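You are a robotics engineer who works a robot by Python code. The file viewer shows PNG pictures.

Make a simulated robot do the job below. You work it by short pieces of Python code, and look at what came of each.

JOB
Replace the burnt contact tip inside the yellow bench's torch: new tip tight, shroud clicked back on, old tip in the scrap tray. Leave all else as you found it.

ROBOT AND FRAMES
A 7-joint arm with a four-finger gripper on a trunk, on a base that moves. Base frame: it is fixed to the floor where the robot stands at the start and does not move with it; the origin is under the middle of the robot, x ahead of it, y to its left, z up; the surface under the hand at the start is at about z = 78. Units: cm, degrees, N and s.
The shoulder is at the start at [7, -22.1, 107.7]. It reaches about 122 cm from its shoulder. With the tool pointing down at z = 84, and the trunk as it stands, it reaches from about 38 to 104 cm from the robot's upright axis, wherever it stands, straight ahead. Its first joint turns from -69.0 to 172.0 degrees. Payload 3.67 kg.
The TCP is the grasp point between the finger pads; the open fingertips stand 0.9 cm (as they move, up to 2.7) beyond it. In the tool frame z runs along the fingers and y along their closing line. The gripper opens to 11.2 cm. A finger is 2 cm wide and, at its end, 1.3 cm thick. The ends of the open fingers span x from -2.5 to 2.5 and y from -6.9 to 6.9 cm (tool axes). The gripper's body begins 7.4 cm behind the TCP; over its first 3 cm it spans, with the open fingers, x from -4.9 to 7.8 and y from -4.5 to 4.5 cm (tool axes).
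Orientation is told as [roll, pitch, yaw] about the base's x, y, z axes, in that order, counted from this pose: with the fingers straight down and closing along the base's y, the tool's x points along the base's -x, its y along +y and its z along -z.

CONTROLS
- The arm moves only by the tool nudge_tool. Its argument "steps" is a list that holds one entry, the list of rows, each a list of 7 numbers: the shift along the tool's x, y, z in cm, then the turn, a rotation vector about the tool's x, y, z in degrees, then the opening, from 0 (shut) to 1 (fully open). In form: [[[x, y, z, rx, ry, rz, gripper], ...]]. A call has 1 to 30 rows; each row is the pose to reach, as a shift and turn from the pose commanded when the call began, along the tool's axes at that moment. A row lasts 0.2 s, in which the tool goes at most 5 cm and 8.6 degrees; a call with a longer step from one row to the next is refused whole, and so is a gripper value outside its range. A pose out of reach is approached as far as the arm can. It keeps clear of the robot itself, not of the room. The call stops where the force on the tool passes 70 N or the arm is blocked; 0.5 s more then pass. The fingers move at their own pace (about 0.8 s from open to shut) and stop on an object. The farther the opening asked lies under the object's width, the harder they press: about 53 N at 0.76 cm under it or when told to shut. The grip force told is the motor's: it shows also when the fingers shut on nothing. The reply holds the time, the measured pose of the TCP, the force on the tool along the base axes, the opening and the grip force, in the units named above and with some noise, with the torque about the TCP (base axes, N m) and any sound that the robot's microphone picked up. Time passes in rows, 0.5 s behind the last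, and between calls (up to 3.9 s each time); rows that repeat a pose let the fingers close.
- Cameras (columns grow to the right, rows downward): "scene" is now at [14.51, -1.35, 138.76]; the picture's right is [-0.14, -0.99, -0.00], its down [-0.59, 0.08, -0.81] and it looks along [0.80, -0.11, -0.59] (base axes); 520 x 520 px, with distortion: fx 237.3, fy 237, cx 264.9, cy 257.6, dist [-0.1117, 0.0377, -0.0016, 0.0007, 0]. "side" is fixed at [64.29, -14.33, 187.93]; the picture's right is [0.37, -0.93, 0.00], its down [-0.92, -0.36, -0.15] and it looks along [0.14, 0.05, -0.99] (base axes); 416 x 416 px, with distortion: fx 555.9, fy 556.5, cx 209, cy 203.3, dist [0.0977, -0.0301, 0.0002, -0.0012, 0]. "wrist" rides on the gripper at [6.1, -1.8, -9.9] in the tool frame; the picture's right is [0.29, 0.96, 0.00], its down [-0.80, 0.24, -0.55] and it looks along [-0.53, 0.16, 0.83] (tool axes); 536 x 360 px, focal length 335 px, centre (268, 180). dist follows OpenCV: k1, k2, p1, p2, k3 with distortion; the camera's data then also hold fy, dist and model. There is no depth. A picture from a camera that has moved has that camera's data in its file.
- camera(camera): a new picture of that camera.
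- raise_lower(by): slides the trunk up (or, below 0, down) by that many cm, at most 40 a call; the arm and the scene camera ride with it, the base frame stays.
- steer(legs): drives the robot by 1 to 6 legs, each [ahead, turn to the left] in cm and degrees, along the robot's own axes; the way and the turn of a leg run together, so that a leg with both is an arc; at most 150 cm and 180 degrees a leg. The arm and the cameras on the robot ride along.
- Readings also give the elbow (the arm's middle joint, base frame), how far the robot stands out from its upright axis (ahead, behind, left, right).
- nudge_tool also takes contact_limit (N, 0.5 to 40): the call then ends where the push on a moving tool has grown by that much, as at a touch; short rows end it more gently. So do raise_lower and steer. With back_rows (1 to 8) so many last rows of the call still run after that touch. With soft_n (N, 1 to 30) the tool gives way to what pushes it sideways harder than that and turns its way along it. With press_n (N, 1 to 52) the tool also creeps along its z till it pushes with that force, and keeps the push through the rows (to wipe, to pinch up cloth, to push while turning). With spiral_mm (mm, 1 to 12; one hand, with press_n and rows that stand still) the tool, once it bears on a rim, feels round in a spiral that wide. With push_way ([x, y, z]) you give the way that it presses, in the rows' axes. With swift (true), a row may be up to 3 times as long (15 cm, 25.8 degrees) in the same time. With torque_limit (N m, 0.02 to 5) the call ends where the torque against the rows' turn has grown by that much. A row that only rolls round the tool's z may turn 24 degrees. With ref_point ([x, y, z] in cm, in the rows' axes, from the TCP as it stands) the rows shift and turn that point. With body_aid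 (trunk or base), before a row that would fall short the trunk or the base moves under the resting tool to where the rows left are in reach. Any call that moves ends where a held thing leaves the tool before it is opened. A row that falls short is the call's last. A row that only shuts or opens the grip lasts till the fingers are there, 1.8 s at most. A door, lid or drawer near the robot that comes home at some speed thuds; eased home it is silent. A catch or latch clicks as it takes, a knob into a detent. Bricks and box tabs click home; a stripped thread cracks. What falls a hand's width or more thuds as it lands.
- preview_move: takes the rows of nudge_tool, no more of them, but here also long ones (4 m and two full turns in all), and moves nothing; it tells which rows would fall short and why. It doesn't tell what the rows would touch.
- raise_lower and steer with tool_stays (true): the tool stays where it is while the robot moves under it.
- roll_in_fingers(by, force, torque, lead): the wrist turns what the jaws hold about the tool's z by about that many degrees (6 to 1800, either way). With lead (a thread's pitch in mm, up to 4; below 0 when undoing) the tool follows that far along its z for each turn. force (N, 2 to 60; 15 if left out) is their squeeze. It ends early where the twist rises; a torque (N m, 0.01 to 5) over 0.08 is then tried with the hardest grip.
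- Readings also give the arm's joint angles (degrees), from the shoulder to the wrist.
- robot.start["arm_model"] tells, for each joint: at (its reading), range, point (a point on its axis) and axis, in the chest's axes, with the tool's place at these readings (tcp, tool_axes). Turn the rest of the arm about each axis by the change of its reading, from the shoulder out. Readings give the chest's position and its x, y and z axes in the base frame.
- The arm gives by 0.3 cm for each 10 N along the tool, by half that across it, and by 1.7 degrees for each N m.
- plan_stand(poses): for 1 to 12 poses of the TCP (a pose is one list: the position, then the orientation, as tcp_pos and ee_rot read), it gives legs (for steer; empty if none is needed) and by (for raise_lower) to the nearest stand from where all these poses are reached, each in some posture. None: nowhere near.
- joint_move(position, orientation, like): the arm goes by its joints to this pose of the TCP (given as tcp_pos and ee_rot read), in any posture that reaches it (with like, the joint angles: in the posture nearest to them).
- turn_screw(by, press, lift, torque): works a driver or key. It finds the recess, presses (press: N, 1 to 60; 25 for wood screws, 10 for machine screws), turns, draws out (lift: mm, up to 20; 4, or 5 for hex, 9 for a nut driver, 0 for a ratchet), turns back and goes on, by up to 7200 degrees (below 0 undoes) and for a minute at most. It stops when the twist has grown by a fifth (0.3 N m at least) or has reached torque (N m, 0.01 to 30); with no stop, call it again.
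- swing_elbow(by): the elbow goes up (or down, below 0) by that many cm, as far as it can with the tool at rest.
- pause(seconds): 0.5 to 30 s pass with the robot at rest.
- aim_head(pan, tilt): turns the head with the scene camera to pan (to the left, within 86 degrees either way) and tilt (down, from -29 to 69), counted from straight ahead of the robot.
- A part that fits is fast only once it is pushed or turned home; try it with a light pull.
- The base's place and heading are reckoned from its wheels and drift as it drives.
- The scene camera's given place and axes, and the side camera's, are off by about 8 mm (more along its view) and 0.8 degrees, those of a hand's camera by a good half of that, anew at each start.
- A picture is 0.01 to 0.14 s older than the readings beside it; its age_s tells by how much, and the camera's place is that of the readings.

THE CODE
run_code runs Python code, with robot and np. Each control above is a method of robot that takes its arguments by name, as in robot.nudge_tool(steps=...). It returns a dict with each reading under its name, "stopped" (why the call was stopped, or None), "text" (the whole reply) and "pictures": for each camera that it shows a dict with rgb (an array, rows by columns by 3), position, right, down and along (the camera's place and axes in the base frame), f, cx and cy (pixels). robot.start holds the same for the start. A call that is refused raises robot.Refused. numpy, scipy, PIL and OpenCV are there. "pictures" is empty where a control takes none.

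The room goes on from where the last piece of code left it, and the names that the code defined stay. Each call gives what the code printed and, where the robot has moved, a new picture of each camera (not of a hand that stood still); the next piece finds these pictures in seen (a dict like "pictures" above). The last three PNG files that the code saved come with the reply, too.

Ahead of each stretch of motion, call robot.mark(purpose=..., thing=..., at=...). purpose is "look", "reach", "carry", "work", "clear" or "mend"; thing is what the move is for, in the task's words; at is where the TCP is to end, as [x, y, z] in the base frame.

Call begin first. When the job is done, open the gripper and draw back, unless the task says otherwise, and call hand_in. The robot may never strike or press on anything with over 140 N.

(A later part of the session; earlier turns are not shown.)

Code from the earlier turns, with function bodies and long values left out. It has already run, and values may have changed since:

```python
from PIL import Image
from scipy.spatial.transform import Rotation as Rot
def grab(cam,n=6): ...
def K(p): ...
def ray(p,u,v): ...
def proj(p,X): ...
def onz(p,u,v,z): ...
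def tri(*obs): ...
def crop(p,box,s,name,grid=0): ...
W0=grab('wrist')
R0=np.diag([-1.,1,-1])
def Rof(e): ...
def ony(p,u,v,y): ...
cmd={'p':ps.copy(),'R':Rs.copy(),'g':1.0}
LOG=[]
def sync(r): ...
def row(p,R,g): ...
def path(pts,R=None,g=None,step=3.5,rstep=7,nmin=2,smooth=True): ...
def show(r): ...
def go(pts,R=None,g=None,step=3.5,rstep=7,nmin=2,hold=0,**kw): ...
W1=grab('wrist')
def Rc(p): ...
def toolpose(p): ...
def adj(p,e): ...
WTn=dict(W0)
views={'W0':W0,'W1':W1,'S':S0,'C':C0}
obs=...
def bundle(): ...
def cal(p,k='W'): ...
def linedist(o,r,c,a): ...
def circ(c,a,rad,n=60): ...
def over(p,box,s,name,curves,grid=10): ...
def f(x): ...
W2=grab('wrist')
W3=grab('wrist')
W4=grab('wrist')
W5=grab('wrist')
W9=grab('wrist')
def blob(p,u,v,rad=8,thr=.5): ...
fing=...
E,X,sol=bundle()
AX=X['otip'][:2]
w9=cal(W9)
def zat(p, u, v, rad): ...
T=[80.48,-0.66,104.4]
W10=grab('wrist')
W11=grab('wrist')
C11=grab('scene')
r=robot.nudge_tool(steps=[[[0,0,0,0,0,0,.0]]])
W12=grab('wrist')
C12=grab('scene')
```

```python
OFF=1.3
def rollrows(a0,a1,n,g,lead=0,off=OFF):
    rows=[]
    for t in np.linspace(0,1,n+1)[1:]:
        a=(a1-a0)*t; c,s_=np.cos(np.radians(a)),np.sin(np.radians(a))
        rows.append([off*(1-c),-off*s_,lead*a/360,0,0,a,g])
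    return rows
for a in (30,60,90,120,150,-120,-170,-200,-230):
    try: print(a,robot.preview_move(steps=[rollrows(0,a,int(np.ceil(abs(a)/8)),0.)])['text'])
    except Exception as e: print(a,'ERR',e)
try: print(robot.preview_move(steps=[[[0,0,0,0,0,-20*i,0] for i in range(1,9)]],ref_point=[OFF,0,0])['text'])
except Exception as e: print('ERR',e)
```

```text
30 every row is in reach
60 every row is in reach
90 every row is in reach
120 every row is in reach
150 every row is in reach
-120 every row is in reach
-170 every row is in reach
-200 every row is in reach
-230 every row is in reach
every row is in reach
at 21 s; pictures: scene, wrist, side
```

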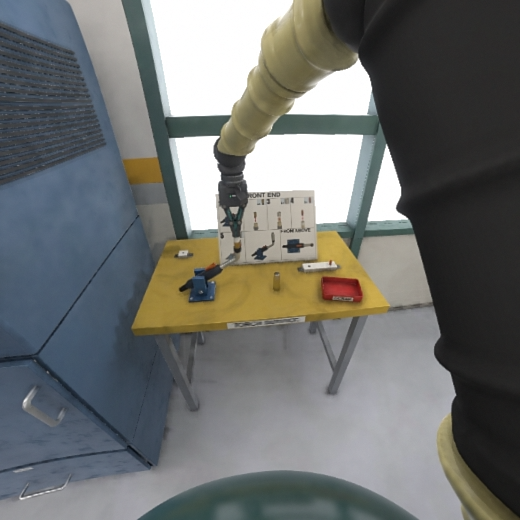

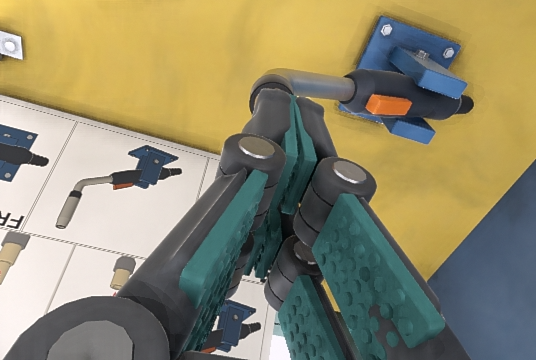

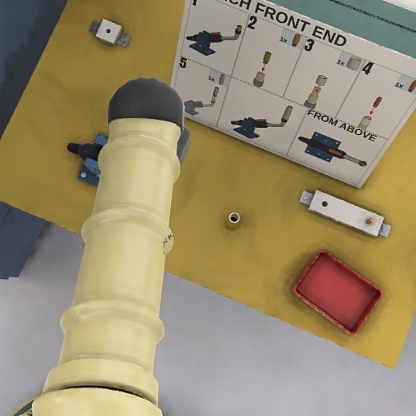

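```python
def Rz(a): return R0@Rot.from_euler('z',a,degrees=True).as_matrix()
def tool_at(P,a,z,off=None):
    off=OFF if off is None else off
    return np.array([P[0],P[1],z])-Rz(a)@np.array([off,0,0])
def intool(p,u,v,zt):
    w=adj(WTn,E['W']); return onz(w,u,v,zt)
print('tip in tool (W10)',intool(W10,272.2,178.8,104.4-104.0))
BK=np.array([0.08,0,0])  # commanded minus reached
AX=np.array([80.45,-0.64])
A0=15
T=tool_at(AX,A0,104.4)+BK
robot.mark(purpose='mend',thing='burnt contact tip',at=list(T))
rows=[[0,0,0,0,0,0,.18]]+path([T],Rz(A0),.18,step=.6,nmin=3)[0]
for q in rows:q[6]=.18
r=robot.nudge_tool(steps=[rows]); cmd.update(p=T,R=Rz(A0),g=.18); show(r)
W13=grab('wrist'); print(toolpose(W13)[0])
w=adj(WTn,E['W']); w['rgb']=W13['rgb']
over(w,(230,50,370,220),6,'a.png',[circ([OFF,0,.4],[0,0,1],.33),circ([OFF,0,3.0],[0,0,1],.48)])
```

```text
tip in tool (W10) [-0.03625615 -0.01355209  0.4       ]
time_s: 21.9
tcp_pos: [81.64, -0.94, 104.41]
ee_rot: [0.1, 0.2, -14.5]
contact_force: [0.2, 0.1, -0.5]
moment: [-0.02, 0.03, -0.02]
grip_width: 2.0
gripper_force: 0.0
joint angles: [144.3, -9.7, 12.5, 82.8, 0.7, -60.5, 30.0]
elbow: [39.73, -12.72, 146.91]
joints allow a turn about the tool's z of: [20.0, -240.0]
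trunk travel left (down, up): [-52.5, 31.5]
robot x, y, heading: [-0.08, 0.16, 0.1]
stands out: [87.8, 28.0, 30.0, 30.0]
chest position: [0.13, 0.04, 107.72]
chest axes: [[1.0, -0.0001, -0.0003], [0.0001, 1.0, 0.0], [0.0003, 0.0, 1.0]]
head pan, tilt: [-8.0, 36.3]
[ 81.79050713  -0.70905581 104.57782506]
at 22 s; pictures: scene, wrist, side, a.png
```

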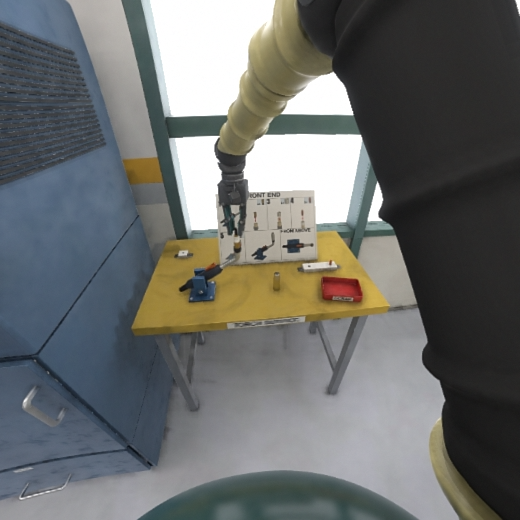

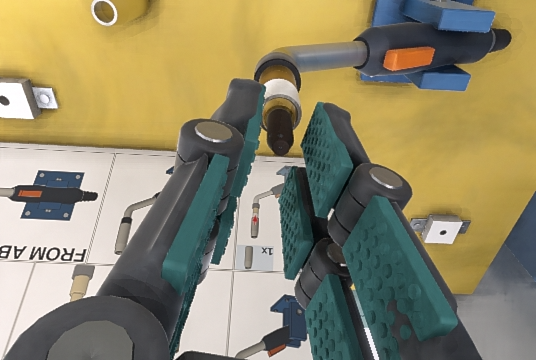

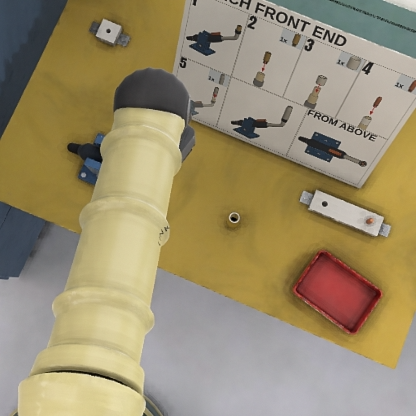

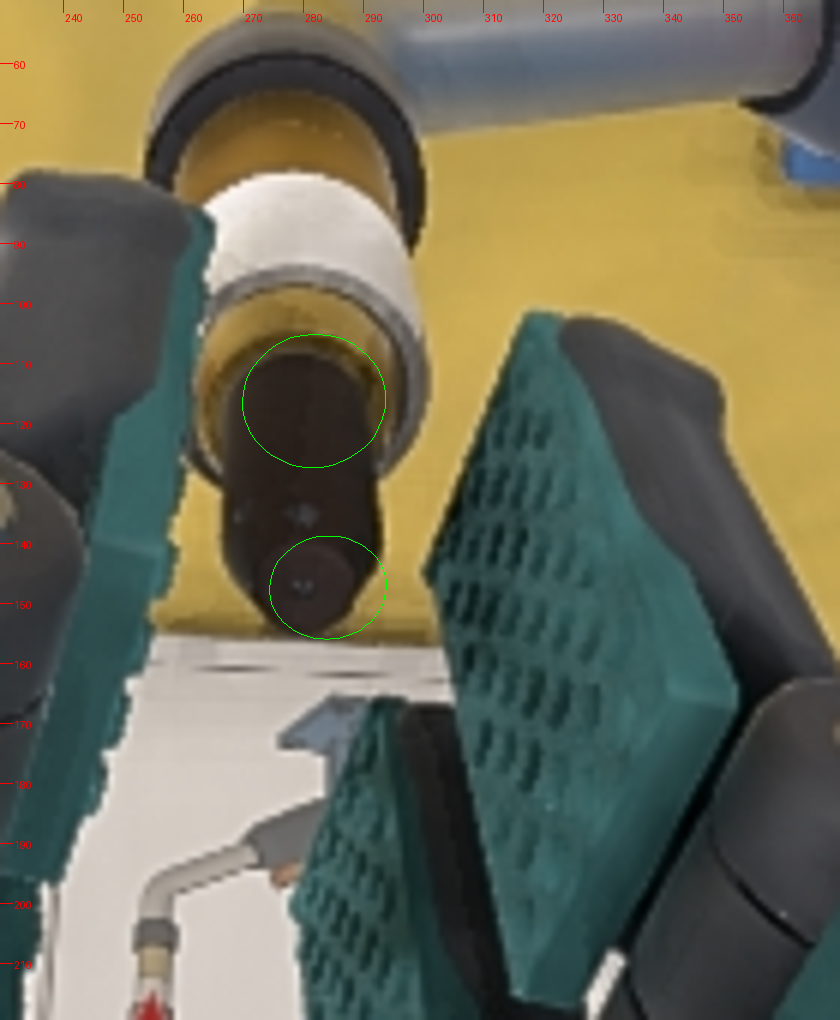

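```python
print('tip in tool',intool(W13,280.2,147.2,.45))
r=robot.nudge_tool(steps=[[[0,-.08,0,0,0,0,.13],[0,-.08,0,0,0,0,0],[0,-.08,0,0,0,0,0]]]); show(r)
cmd['p']=cmd['p']+cmd['R']@[0,-.08,0]; cmd['g']=0
W14=grab('wrist');C14=grab('scene'); print(toolpose(W14)[0])
crop(W14,(230,50,370,220),6,'a.png',10)
crop(C14,(210,195,265,265),14,'b.png',10)
```

```text
tip in tool [ 1.24968646 -0.12275473  0.45      ]
time_s: 23.5
tcp_pos: [81.68, -0.99, 104.35]
ee_rot: [0.2, 0.2, -15.1]
contact_force: [-1.1, 0.7, 0.8]
mean force: [-1.15, 0.47, -0.08]
moment: [-0.04, 0.02, -0.02]
grip_width: 1.02
gripper_force: 52.4
joint angles: [144.3, -9.7, 12.3, 82.8, 0.8, -60.5, 30.4]
elbow: [39.73, -12.72, 146.91]
joints allow a turn about the tool's z of: [20.0, -240.0]
trunk travel left (down, up): [-52.5, 31.5]
robot x, y, heading: [-0.08, 0.16, 0.1]
stands out: [87.8, 28.0, 30.0, 30.0]
chest position: [0.13, 0.03, 107.72]
chest axes: [[1.0, 0.0, -0.0003], [0.0, 1.0, 0.0001], [0.0003, -0.0001, 1.0]]
head pan, tilt: [-8.0, 36.3]
[ 81.61403513  -0.96432387 104.34206353]
at 24 s; pictures: scene, wrist, side, a.png, b.png
```

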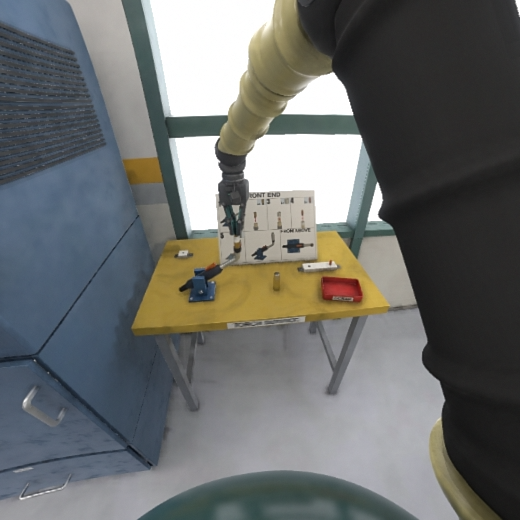

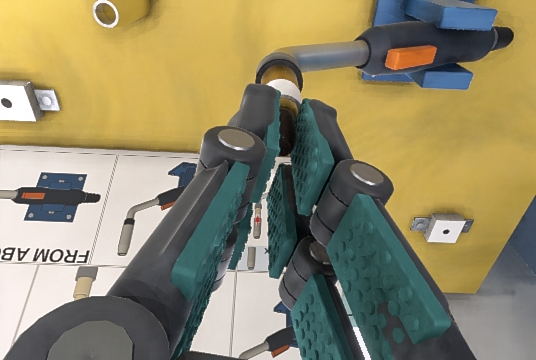

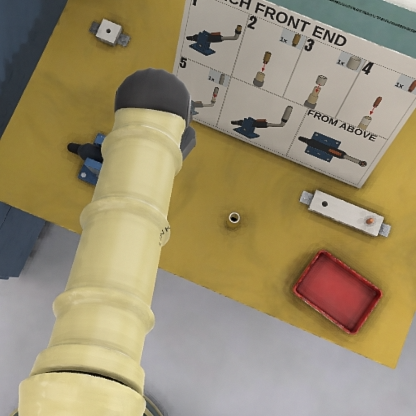

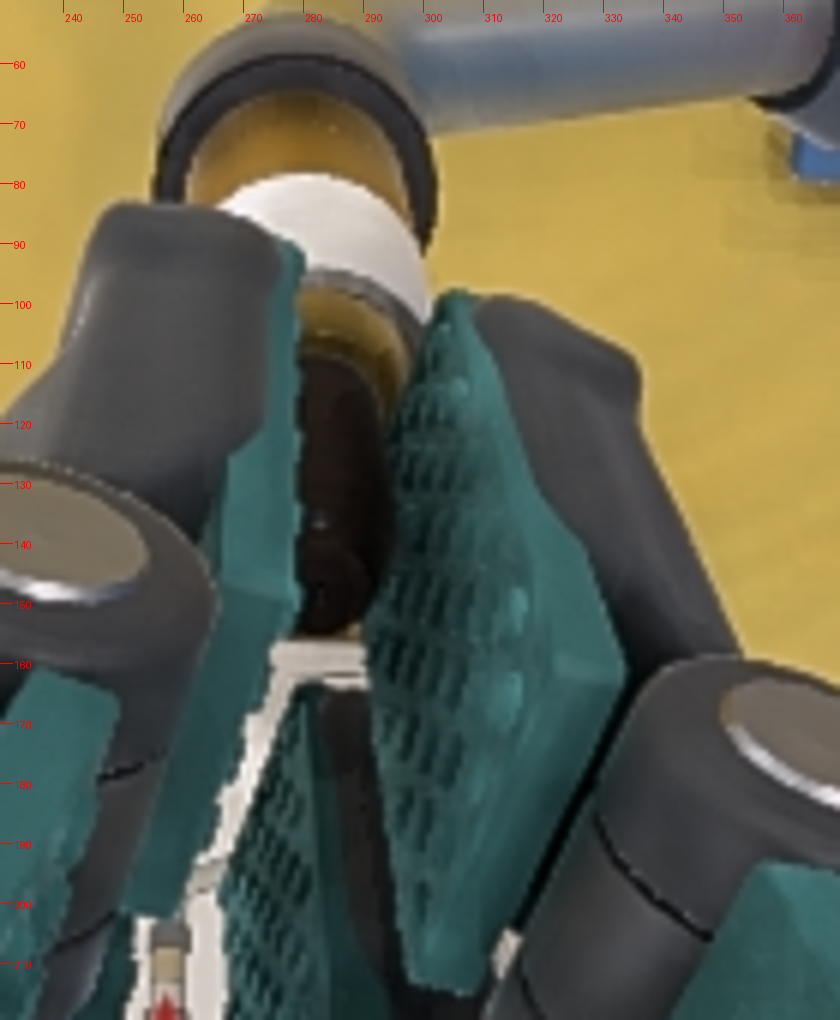

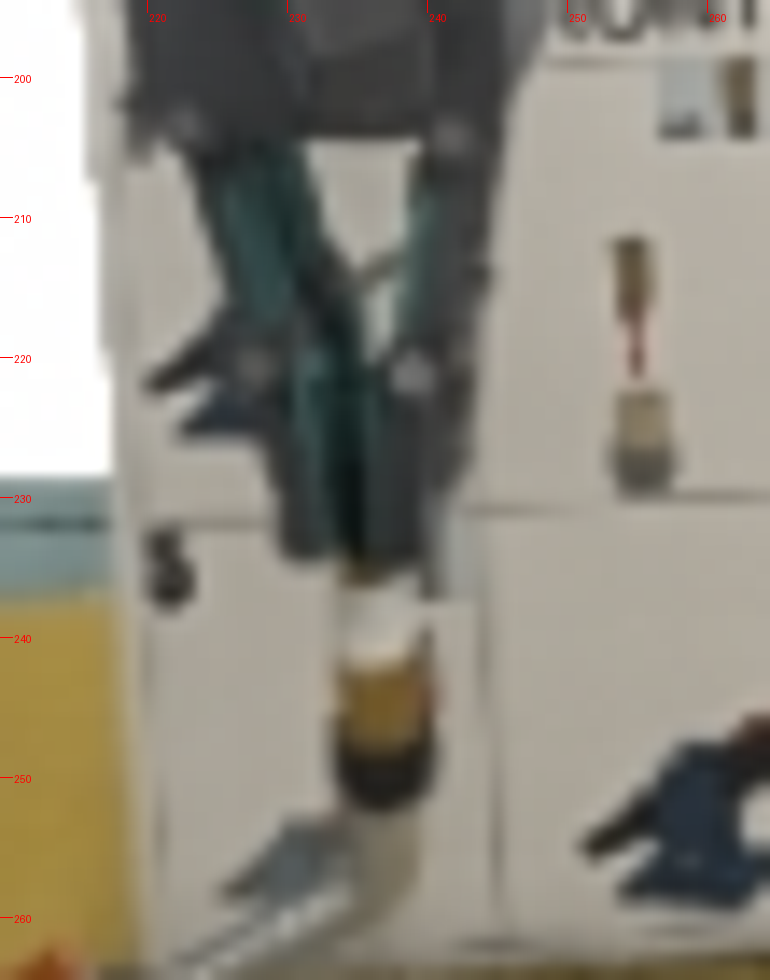

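```python
def brief(r):
    print({k:r.get(k) for k in ('time_s','tcp_pos','ee_rot','contact_force','mean force','moment','grip_width','gripper_force','stopped')},[l for l in r['text'].split('\n') if 'heard' in l], r['joint angles'])
def roll(da,n,g,dz=0,off=1.27,hold=0,pre=[],**kw):
    w=np.minimum(1,np.minimum(np.arange(n)+.6,n-np.arange(n)-.4)/2.); t=np.cumsum(w)/w.sum()
    rows=pre+[[0,0,dz*a,0,0,da*a,g] for a in t]; rows+=[rows[-1]]*hold
    r=robot.nudge_tool(steps=[rows],ref_point=[off,0,0],**kw); LOG.append(r)
    P=cmd['p']+cmd['R']@[off,0,dz]; R=cmd['R']@Rot.from_euler('z',da,degrees=True).as_matrix()
    if r['stopped']: sync(r)
    else: cmd.update(p=P-R@[off,0,0],R=R)
    cmd['g']=g; brief(r); return r
robot.mark(purpose='work',thing='burnt contact tip',at=list(tool_at(AX,-45,104.4)))
r=roll(-60,14,0,dz=-.02,torque_limit=.8)
W15=grab('wrist'); crop(W15,(230,50,370,220),6,'a.png',10)
```

```text
{'time_s': 26.7, 'tcp_pos': [81.34, 0.17, 104.51], 'ee_rot': [0.2, 0.1, 44.9], 'contact_force': [-1.8, 0.2, -2.9], 'mean force': None, 'moment': [0.06, -0.01, -0.01], 'grip_width': 1.02, 'gripper_force': 52.8, 'stopped': None} [] [141.0, -0.3, 25.6, 82.8, -17.5, -62.1, -15.8]
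at 27 s; pictures: scene, wrist, side, a.png
```

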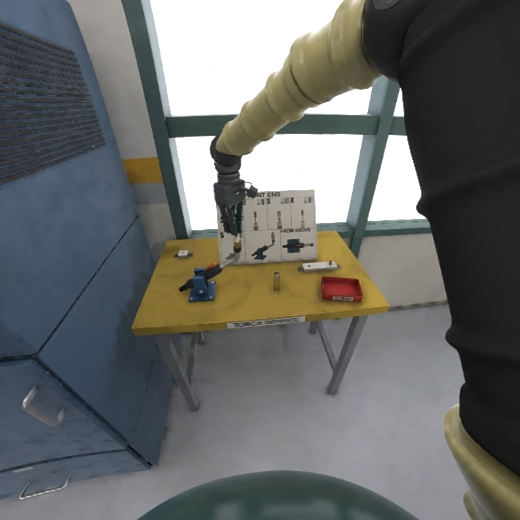

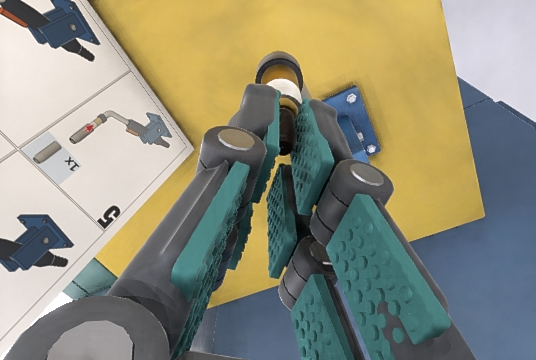

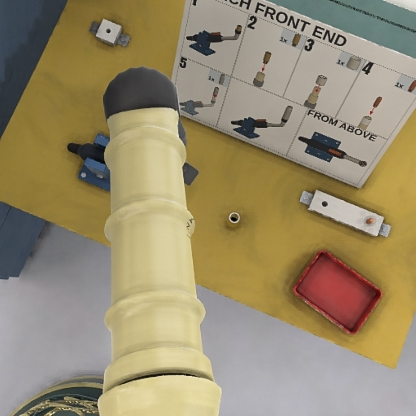

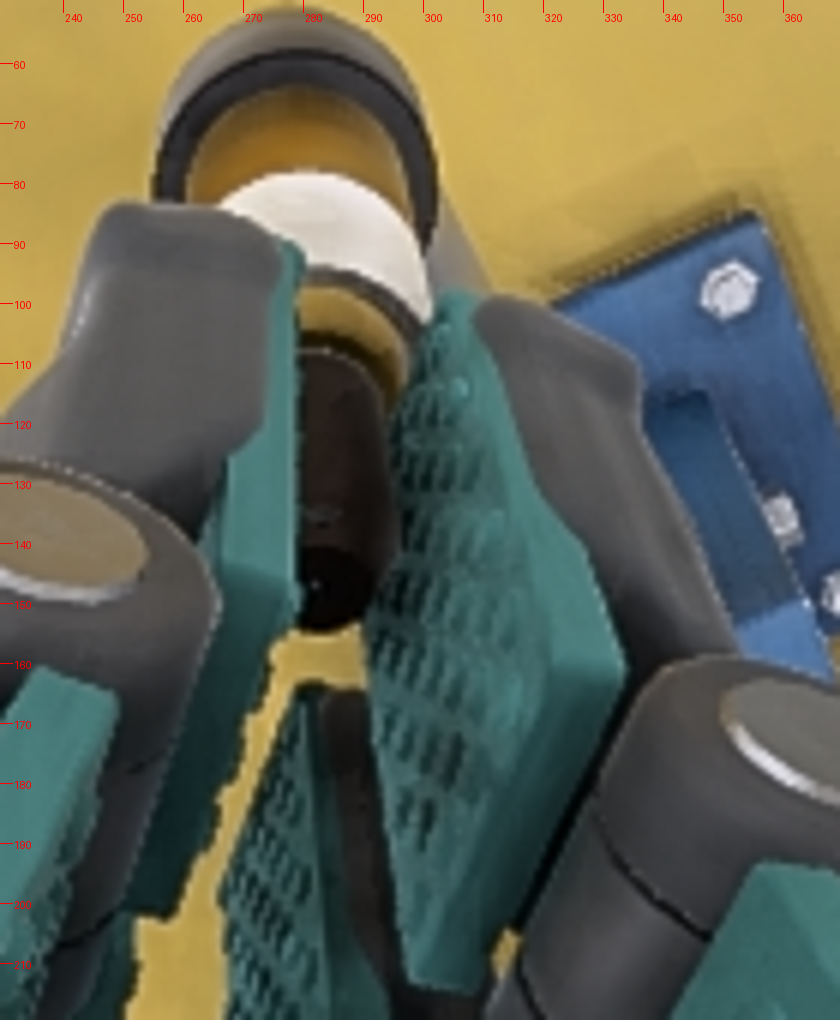

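```python
robot.mark(purpose='work',thing='burnt contact tip',at=list(tool_at(AX,-165,104.5)))
r=roll(-120,16,0,dz=-.1,torque_limit=.8,hold=1)
W16=grab('wrist');C16=grab('scene'); crop(W16,(230,50,370,220),6,'a.png',10);crop(C16,(210,195,265,265),14,'b.png',10)
```

```text
{'time_s': 30.5, 'tcp_pos': [79.3, -0.42, 104.54], 'ee_rot': [-0.1, 0.0, 165.0], 'contact_force': [1.1, 1.5, -1.7], 'mean force': None, 'moment': [0.08, 0.0, 0.07], 'grip_width': 1.02, 'gripper_force': 52.9, 'stopped': None} [] [131.3, 15.7, 49.4, 86.7, -46.2, -71.5, -116.4]
at 31 s; pictures: scene, wrist, side, a.png, b.png
```

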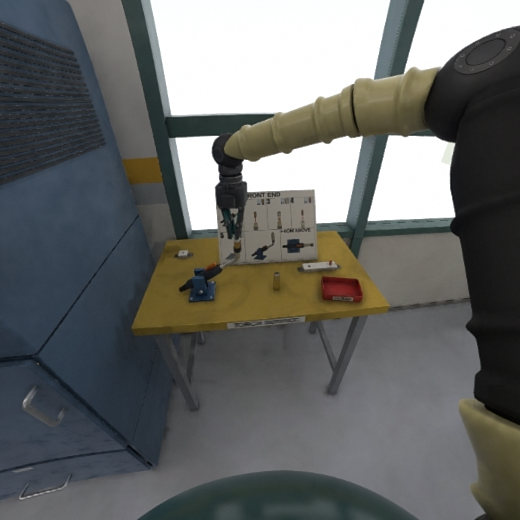

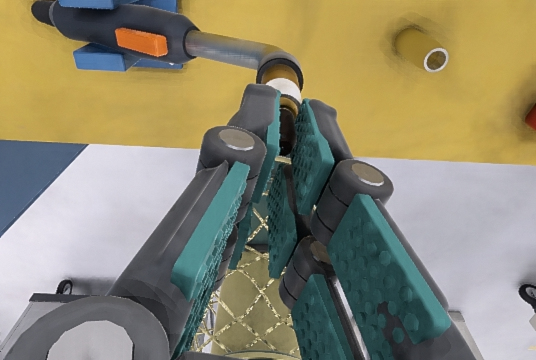

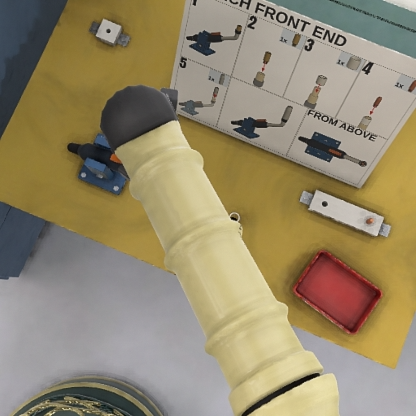

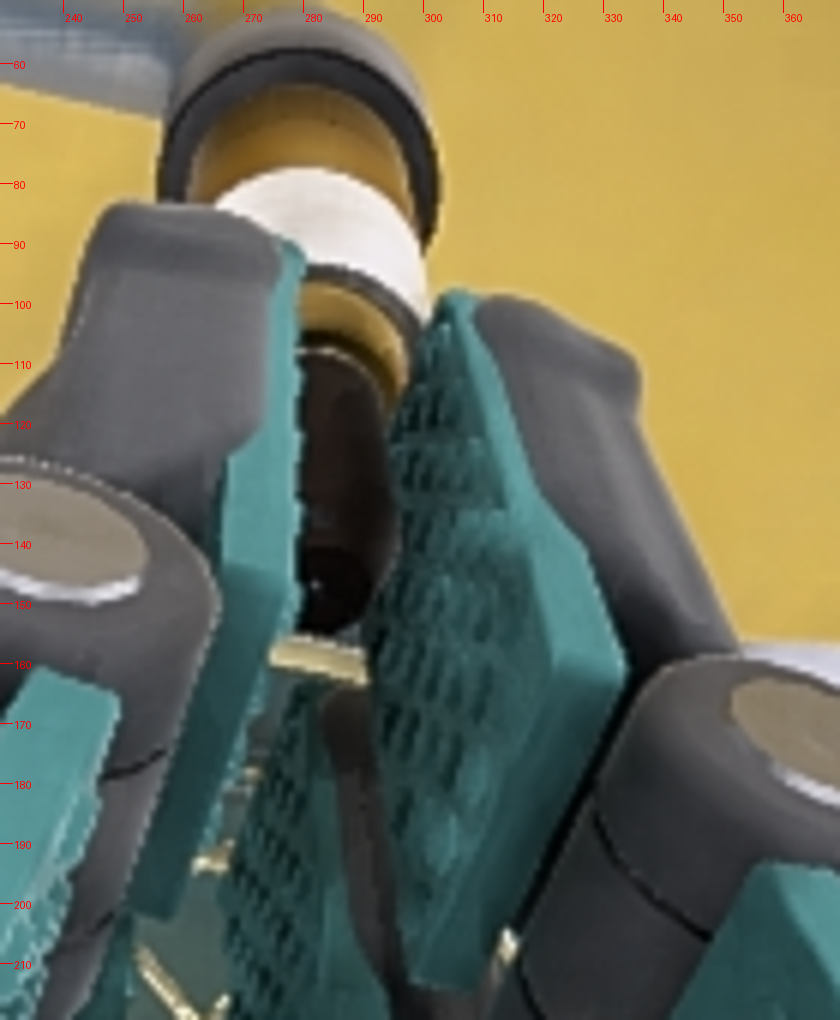

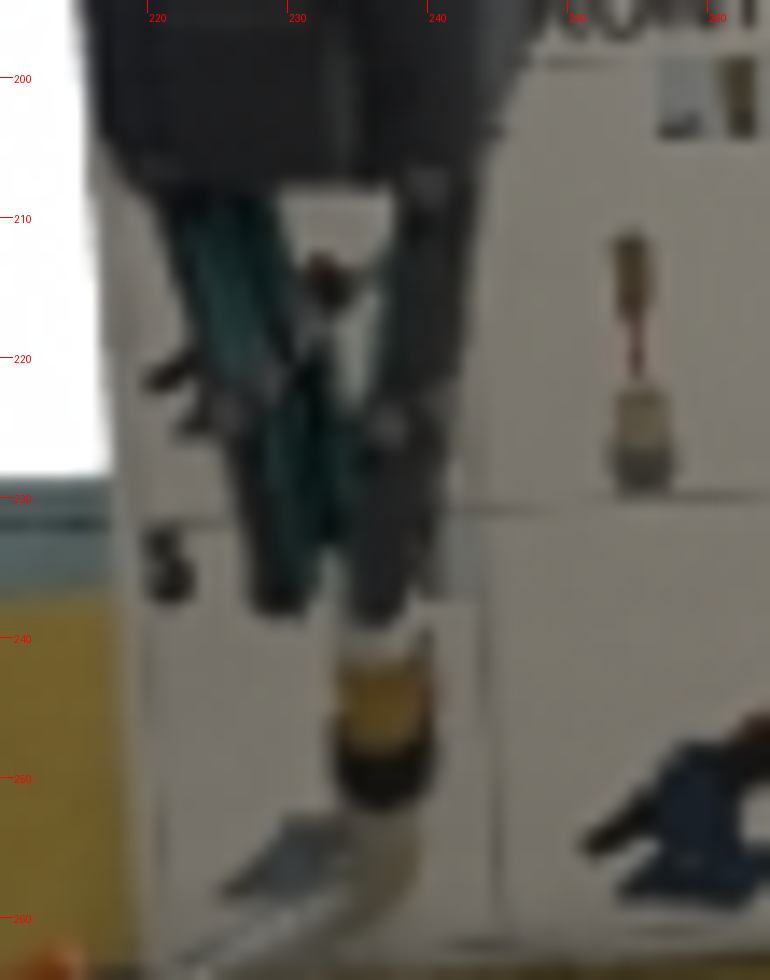

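```python
GO=.19
def back(da,n=12,dz=0,off=1.27,gend=0,goon=True):
    w=np.minimum(1,np.minimum(np.arange(n)+.6,n-np.arange(n)-.4)/2.); t=np.cumsum(w)/w.sum()
    rows=[[0,0,0,0,0,0,GO]]+[[0,0,dz*a,0,0,da*a,GO] for a in t]
    if gend is not None: rows+=[rows[-1],rows[-1][:6]+[gend]]
    r=robot.nudge_tool(steps=[rows],ref_point=[off,0,0]); LOG.append(r)
    P=cmd['p']+cmd['R']@[off,0,dz]; R=cmd['R']@Rot.from_euler('z',da,degrees=True).as_matrix()
    if r['stopped']: sync(r)
    else: cmd.update(p=P-R@[off,0,0],R=R)
    cmd['g']=GO if gend is None else gend; brief(r); return r
robot.mark(purpose='work',thing='burnt contact tip',at=list(tool_at(AX,15,104.5)))
try:
    r=back(180,12,dz=.06)
except robot.Refused as e:
    print('refused',e); r=back(180,23,dz=.06)
W17=grab('wrist'); crop(W17,(230,50,370,220),6,'a.png',10)
if not r['stopped'] and .9<r['grip_width']<1.15 and np.linalg.norm(r['contact_force'])<10:
    robot.mark(purpose='work',thing='burnt contact tip',at=list(tool_at(AX,-165,104.6)))
    r=roll(-180,18,0,dz=-.17,torque_limit=.8,hold=2)
    W18=grab('wrist'); crop(W18,(230,50,370,220),6,'b.png',10)
```

```text
refused row 3 steps farther than a row can; nothing moved
{'time_s': 37.0, 'tcp_pos': [81.76, -1.03, 104.63], 'ee_rot': [0.0, -0.1, -14.8], 'contact_force': [0.2, 1.5, 2.0], 'mean force': [0.31, 0.23, 0.33], 'moment': [-0.01, 0.02, -0.02], 'grip_width': 1.02, 'gripper_force': 52.6, 'stopped': None} [] [144.4, -9.5, 12.7, 82.7, 0.1, -60.5, 30.5]
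Traceback (most recent call last):
  File "code25", line 20, in <module>
    r=roll(-180,18,0,dz=-.17,torque_limit=.8,hold=2)
  File "code23", line 7, in roll
    r=robot.nudge_tool(steps=[rows],ref_point=[off,0,0],**kw); LOG.append(r)
Refused: row 3 steps farther than a row can; nothing moved
at 37 s; pictures: scene, wrist, side, a.png
```

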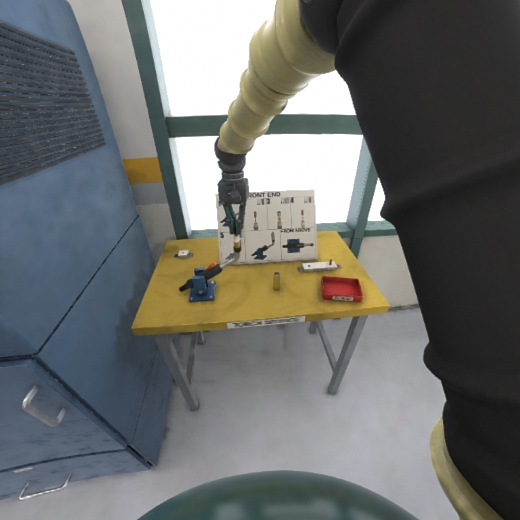

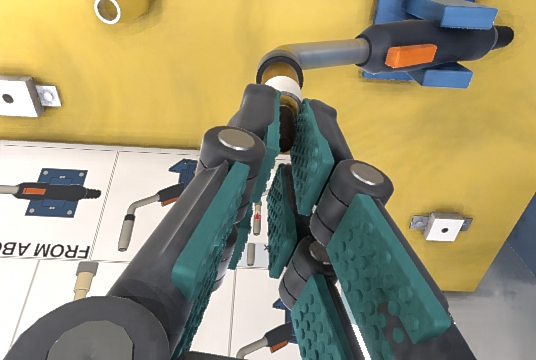

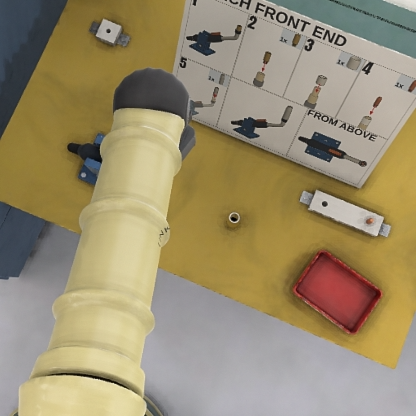

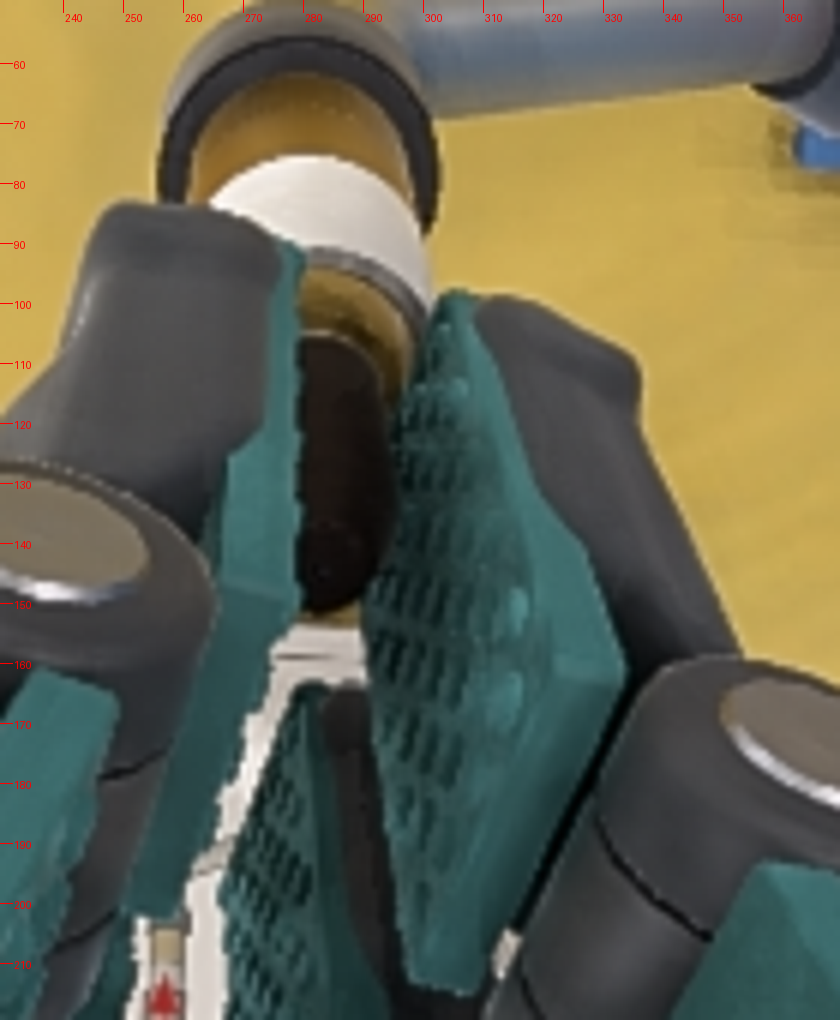

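```python
robot.mark(purpose='work',thing='burnt contact tip',at=list(tool_at(AX,-165,104.6)))
r=roll(-180,23,0,dz=-.2,torque_limit=.8,hold=2)
W18=grab('wrist'); crop(W18,(230,50,370,220),6,'b.png',10); print(cmd['p'])
```

```text
{'time_s': 42.1, 'tcp_pos': [79.17, -0.29, 104.63], 'ee_rot': [-0.2, 0.0, 165.2], 'contact_force': [1.3, 2.8, 1.2], 'mean force': [0.81, 2.48, 0.9], 'moment': [0.13, -0.07, 0.04], 'grip_width': 1.02, 'gripper_force': 52.7, 'stopped': None} [] [131.6, 15.5, 49.1, 86.5, -45.7, -71.5, -116.7]
[ 79.31154645  -0.39633845 104.66      ]
at 42 s; pictures: scene, wrist, side, b.png
```

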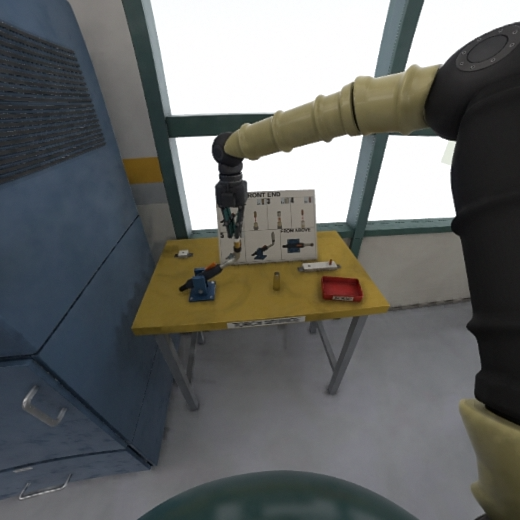

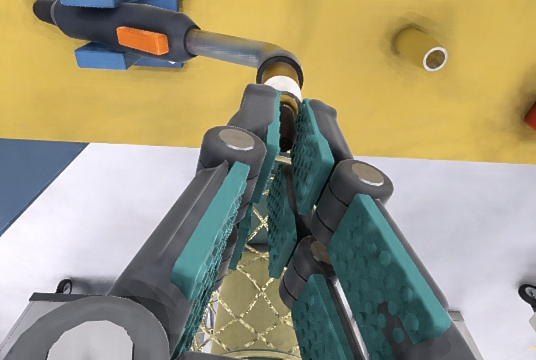

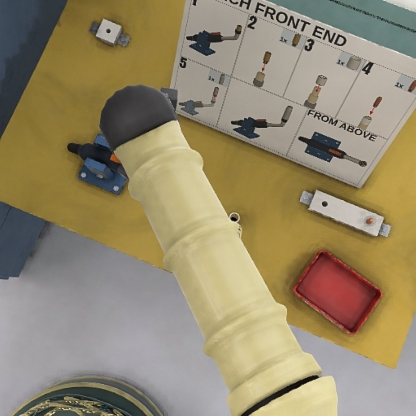

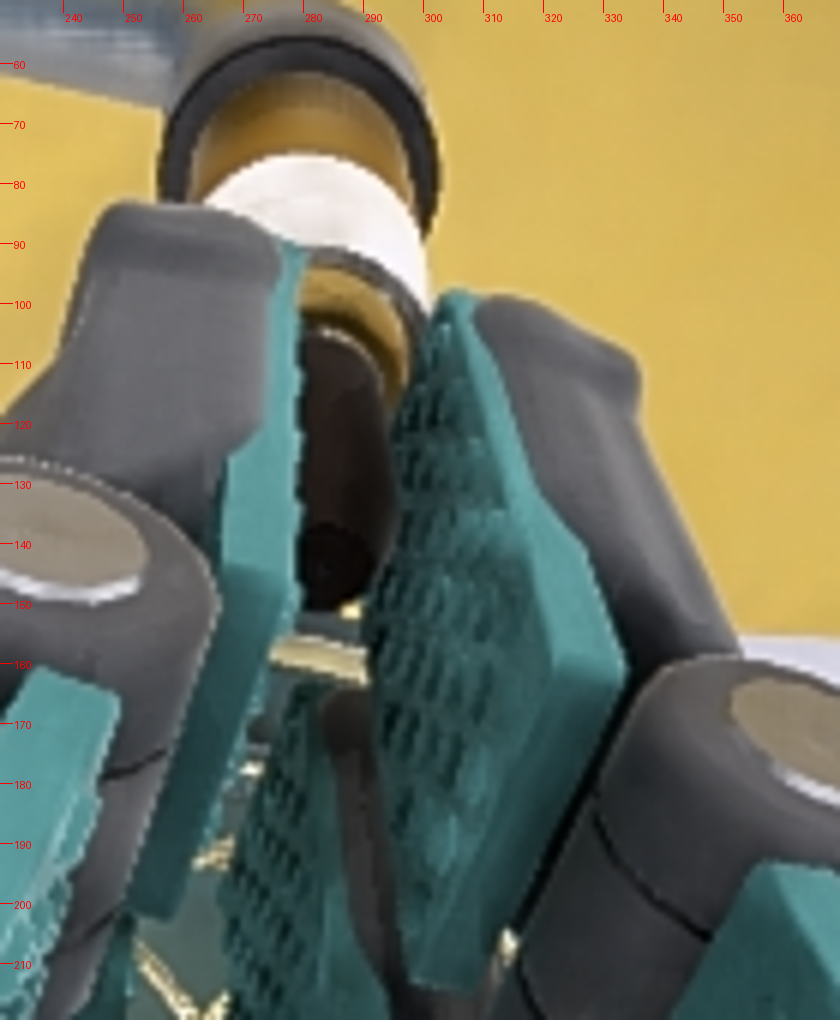

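```python
def tug(d=.35,lim=5,n=3):
    rows=[[0,0,-d*(i+1)/n,0,0,0,cmd['g']] for i in range(n)]; rows+=[rows[-1]]*2
    r=robot.nudge_tool(steps=[rows]); cmd['p']=cmd['p']+[0,0,d]; brief(r); return r
robot.mark(purpose='work',thing='burnt contact tip',at=list(cmd['p']+[0,0,.2]))
r=tug(.22,n=2)
W19=grab('wrist'); crop(W19,(230,50,370,220),6,'b.png',10); print(cmd['p'])
```

```text
{'time_s': 43.0, 'tcp_pos': [79.17, -0.28, 104.63], 'ee_rot': [-0.2, -0.1, 165.2], 'contact_force': [2.0, 1.7, -3.3], 'mean force': [2.42, 2.07, -2.94], 'moment': [0.06, -0.05, 0.01], 'grip_width': 1.02, 'gripper_force': 52.5, 'stopped': None} [] [131.7, 15.5, 49.1, 86.5, -45.7, -71.6, -116.7]
[ 79.31154645  -0.39633845 104.88      ]
at 43 s; pictures: scene, wrist, side, b.png
```

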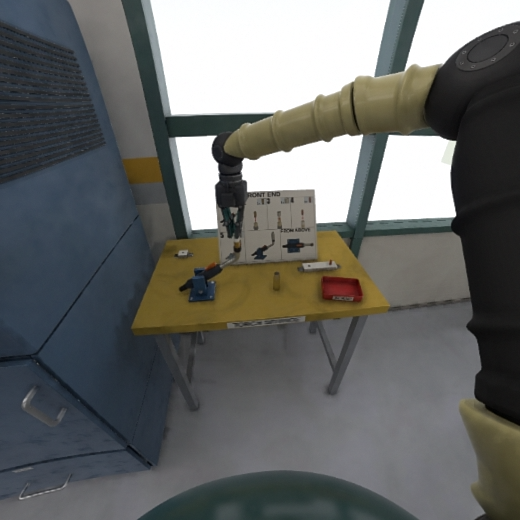

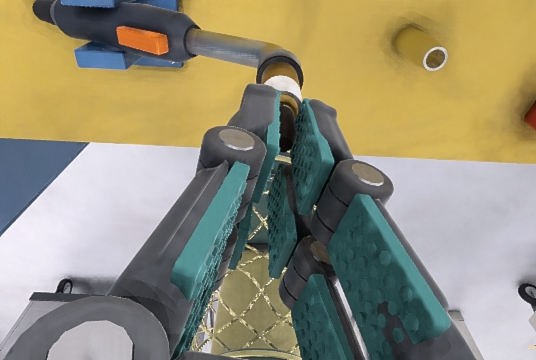

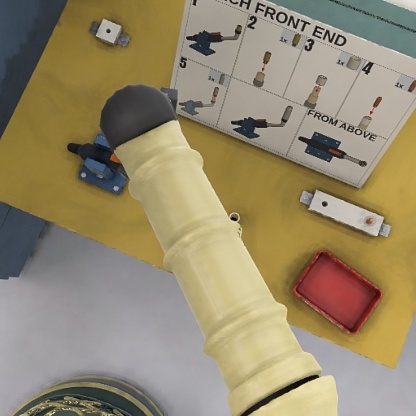

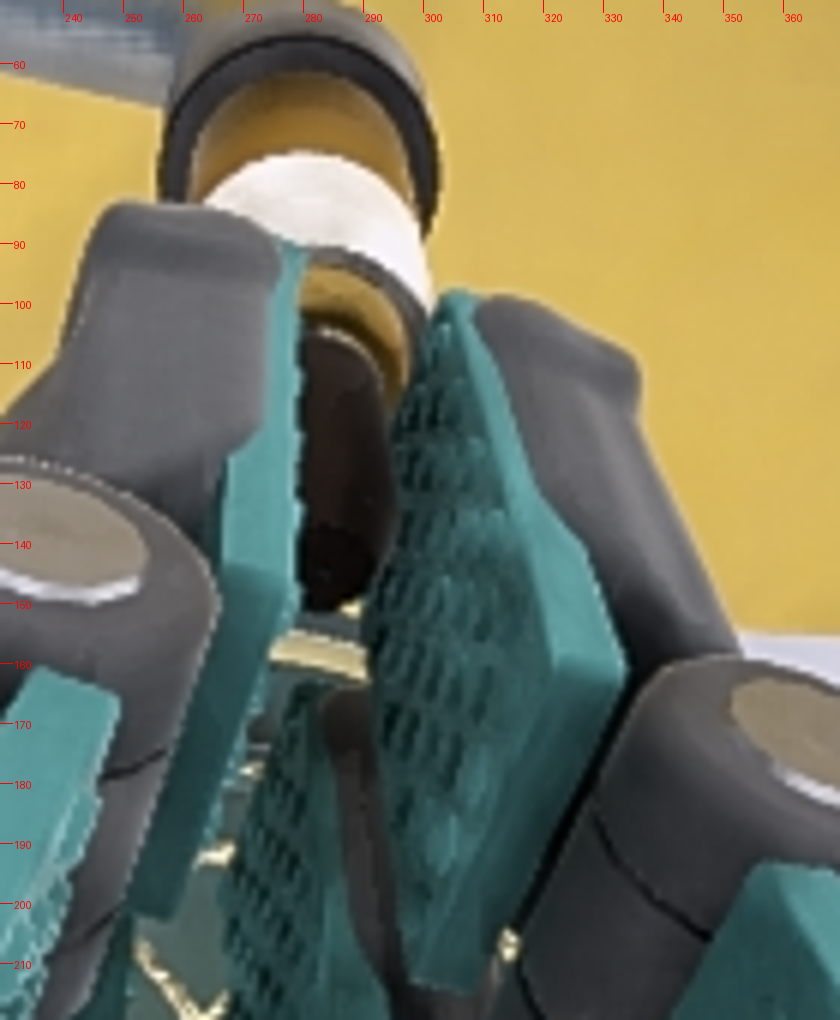

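```python
zs=104.46; turned=360; FR=[]
def unscrew(k):
    global zs,turned
    for i in range(k):
        zs+=.06
        robot.mark(purpose='work',thing='burnt contact tip',at=list(tool_at(AX,15,zs)))
        r=back(180,23,dz=cmd['p'][2]-zs)
        if r['stopped'] or not .9<r['grip_width']<1.15 or np.linalg.norm(r['contact_force'])>10: print('check'); return
        robot.mark(purpose='work',thing='burnt contact tip',at=list(tool_at(AX,-165,zs+.1)))
        r=roll(-180,23,0,dz=-.45,torque_limit=.8,hold=2); turned+=180
        FR.append(grab('wrist',3))
        if r['stopped'] or r['mean force'][2]>-1.8: print('maybe free'); return
def strip(ps,name,box=(245,45,325,170),s=4):
    Image.fromarray(np.hstack([np.array(Image.fromarray(p['rgb']).crop(box).resize(((box[2]-box[0])*s,(box[3]-box[1])*s),Image.BICUBIC)) for p in ps])).save(name)
unscrew(3); print(turned); strip([W19]+FR,'a.png')
```

```text
{'time_s': 49.8, 'tcp_pos': [81.69, -0.89, 104.61], 'ee_rot': [0.1, -0.2, -14.9], 'contact_force': [-1.9, 1.9, 0.7], 'mean force': [-0.01, 0.9, 0.19], 'moment': [0.09, 0.07, 0.0], 'grip_width': 1.02, 'gripper_force': 53.1, 'stopped': None} [] [144.5, -9.6, 12.4, 82.9, 0.6, -60.4, 30.3]
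{'time_s': 54.8, 'tcp_pos': [79.24, -0.43, 104.57], 'ee_rot': [-0.2, -0.2, 165.3], 'contact_force': [1.0, 2.4, -9.4], 'mean force': [-0.08, 2.21, -9.2], 'moment': [0.07, 0.11, 0.06], 'grip_width': 1.02, 'gripper_force': 53.1, 'stopped': None} [] [131.7, 15.6, 49.1, 86.6, -45.7, -71.5, -116.9]
{'time_s': 61.5, 'tcp_pos': [81.78, -1.06, 104.6], 'ee_rot': [0.2, 0.0, -15.0], 'contact_force': [2.2, 0.2, 0.6], 'mean force': [0.54, 0.3, -0.19], 'moment': [0.04, -0.09, -0.06], 'grip_width': 1.02, 'gripper_force': 53.0, 'stopped': None} [] [144.6, -10.1, 11.8, 82.8, 1.6, -60.5, 29.7]
{'time_s': 66.6, 'tcp_pos': [79.22, -0.37, 104.65], 'ee_rot': [-0.2, -0.2, 165.1], 'contact_force': [-2.9, 3.1, -8.0], 'mean force': [-3.11, 2.45, -8.14], 'moment': [0.0, 0.21, 0.02], 'grip_width': 1.02, 'gripper_force': 52.9, 'stopped': None} [] [131.9, 15.4, 48.7, 86.6, -45.3, -71.3, -116.9]
{'time_s': 73.0, 'tcp_pos': [81.64, -0.99, 104.61], 'ee_rot': [0.0, 0.1, -15.1], 'contact_force': [0.3, 1.0, -0.2], 'mean force': [0.44, 0.56, -0.48], 'moment': [0.01, -0.03, -0.03], 'grip_width': 1.02, 'gripper_force': 53.6, 'stopped': None} [] [144.6, -10.5, 11.4, 82.7, 2.1, -60.7, 29.5]
{'time_s': 78.1, 'tcp_pos': [79.32, -0.38, 104.73], 'ee_rot': [-0.1, -0.1, 165.4], 'contact_force': [-0.2, 1.0, -8.3], 'mean force': [0.22, 2.15, -8.66], 'moment': [0.03, 0.08, 0.04], 'grip_width': 1.02, 'gripper_force': 53.3, 'stopped': None} [] [132.1, 15.2, 48.4, 86.6, -45.1, -71.1, -117.3]
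900
at 78 s; pictures: scene, wrist, side, a.png
```

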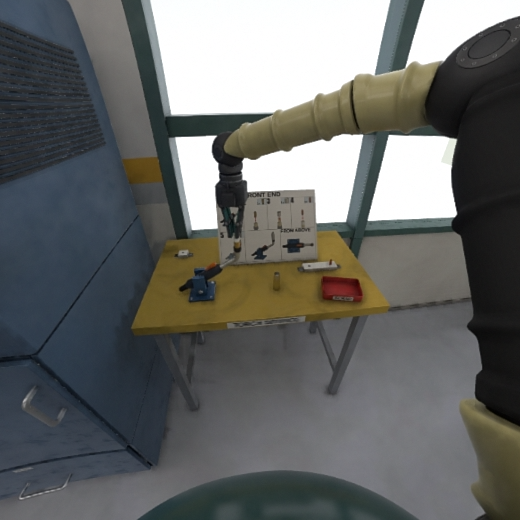

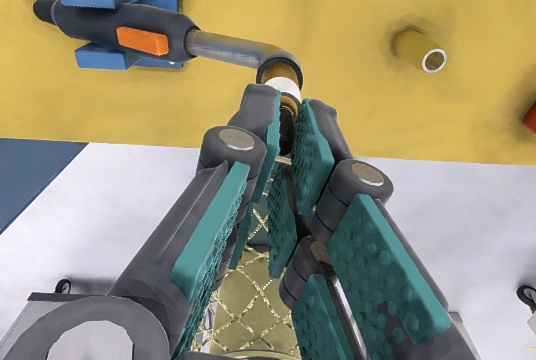

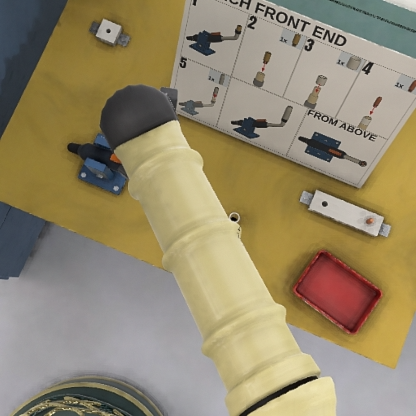

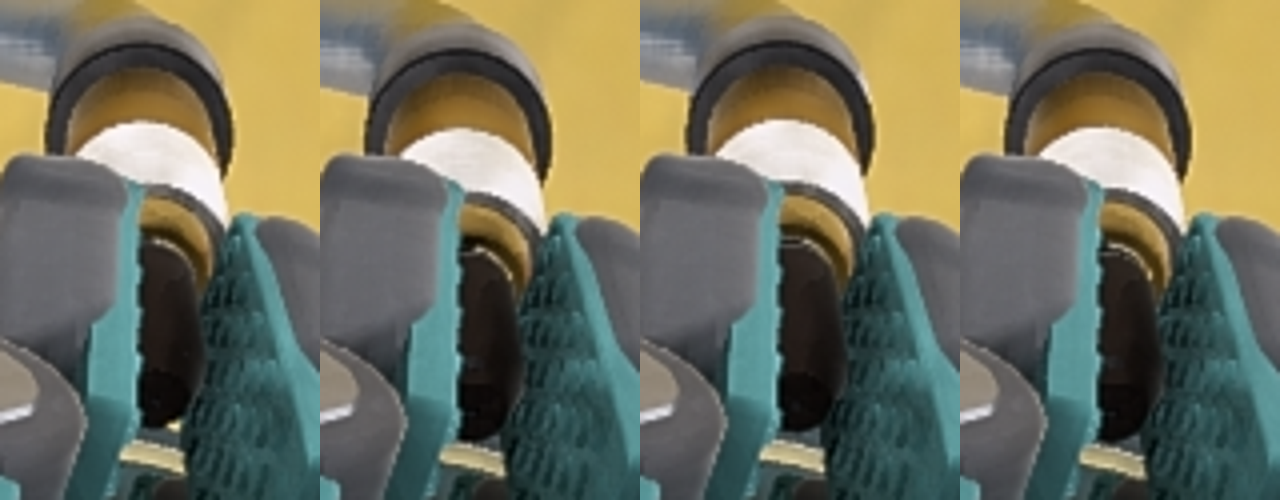

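```python
def unscrew(k):
    global zs,turned
    for i in range(k):
        zs+=.06
        robot.mark(purpose='work',thing='burnt contact tip',at=list(tool_at(AX,15,zs)))
        r=back(180,23,dz=cmd['p'][2]-zs)
        if r['stopped'] or not .9<r['grip_width']<1.15 or np.linalg.norm(r['contact_force'])>10: print('check'); return
        robot.mark(purpose='work',thing='burnt contact tip',at=list(tool_at(AX,-165,zs+.1)))
        r=roll(-180,23,0,dz=-.36,torque_limit=.8,hold=2); turned+=180
        FR.append(grab('wrist',3))
        if r['stopped'] or r['mean force'][2]>-2.2: print('maybe free'); return
unscrew(3); print(turned); strip([W16]+FR[-3:],'a.png')
C20=grab('scene');crop(C20,(210,195,265,265),14,'b.png',10)
```

```text
{'time_s': 84.4, 'tcp_pos': [81.63, -0.96, 104.6], 'ee_rot': [-0.1, -0.2, -15.0], 'contact_force': [-0.4, 1.1, 1.0], 'mean force': [-0.15, 0.54, -0.34], 'moment': [0.05, 0.03, 0.03], 'grip_width': 1.02, 'gripper_force': 53.1, 'stopped': None} [] [144.8, -10.8, 11.1, 82.8, 2.5, -60.6, 29.1]
{'time_s': 89.5, 'tcp_pos': [79.32, -0.42, 104.77], 'ee_rot': [-0.2, -0.3, 165.2], 'contact_force': [-0.3, 0.7, -4.5], 'mean force': [0.32, 2.0, -4.63], 'moment': [0.01, 0.06, -0.02], 'grip_width': 1.02, 'gripper_force': 52.7, 'stopped': None} [] [132.0, 15.2, 48.4, 86.5, -44.9, -71.2, -117.2]
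{'time_s': 95.9, 'tcp_pos': [81.6, -0.94, 104.64], 'ee_rot': [0.2, 0.2, -15.1], 'contact_force': [-0.2, 2.7, 0.0], 'mean force': [0.18, 0.84, -0.26], 'moment': [0.08, -0.03, -0.05], 'grip_width': 1.02, 'gripper_force': 53.2, 'stopped': None} [] [144.7, -10.5, 11.3, 82.7, 2.3, -60.7, 29.3]
{'time_s': 101.0, 'tcp_pos': [79.27, -0.38, 104.78], 'ee_rot': [-0.1, -0.3, 165.1], 'contact_force': [1.0, 0.1, -8.4], 'mean force': [0.88, 1.41, -8.25], 'moment': [0.05, 0.06, 0.01], 'grip_width': 1.02, 'gripper_force': 53.3, 'stopped': None} [] [132.2, 15.1, 48.2, 86.4, -44.6, -71.1, -117.3]
{'time_s': 107.3, 'tcp_pos': [81.56, -1.02, 104.66], 'ee_rot': [0.4, 0.1, -14.9], 'contact_force': [-1.1, 2.6, -0.5], 'mean force': [0.22, 1.11, 0.53], 'moment': [0.12, 0.01, -0.03], 'grip_width': 1.02, 'gripper_force': 52.4, 'stopped': None} [] [144.9, -10.7, 11.0, 82.9, 2.9, -60.5, 28.7]
{'time_s': 112.4, 'tcp_pos': [79.39, -0.39, 104.76], 'ee_rot': [-0.1, -0.1, 165.7], 'contact_force': [4.6, 2.7, -8.0], 'mean force': [4.05, 2.46, -7.63], 'moment': [0.15, -0.02, 0.09], 'grip_width': 1.02, 'gripper_force': 52.2, 'stopped': None} [] [132.3, 15.0, 48.1, 86.5, -44.7, -71.1, -117.8]
1440
at 112 s; pictures: scene, wrist, side, a.png, b.png
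```

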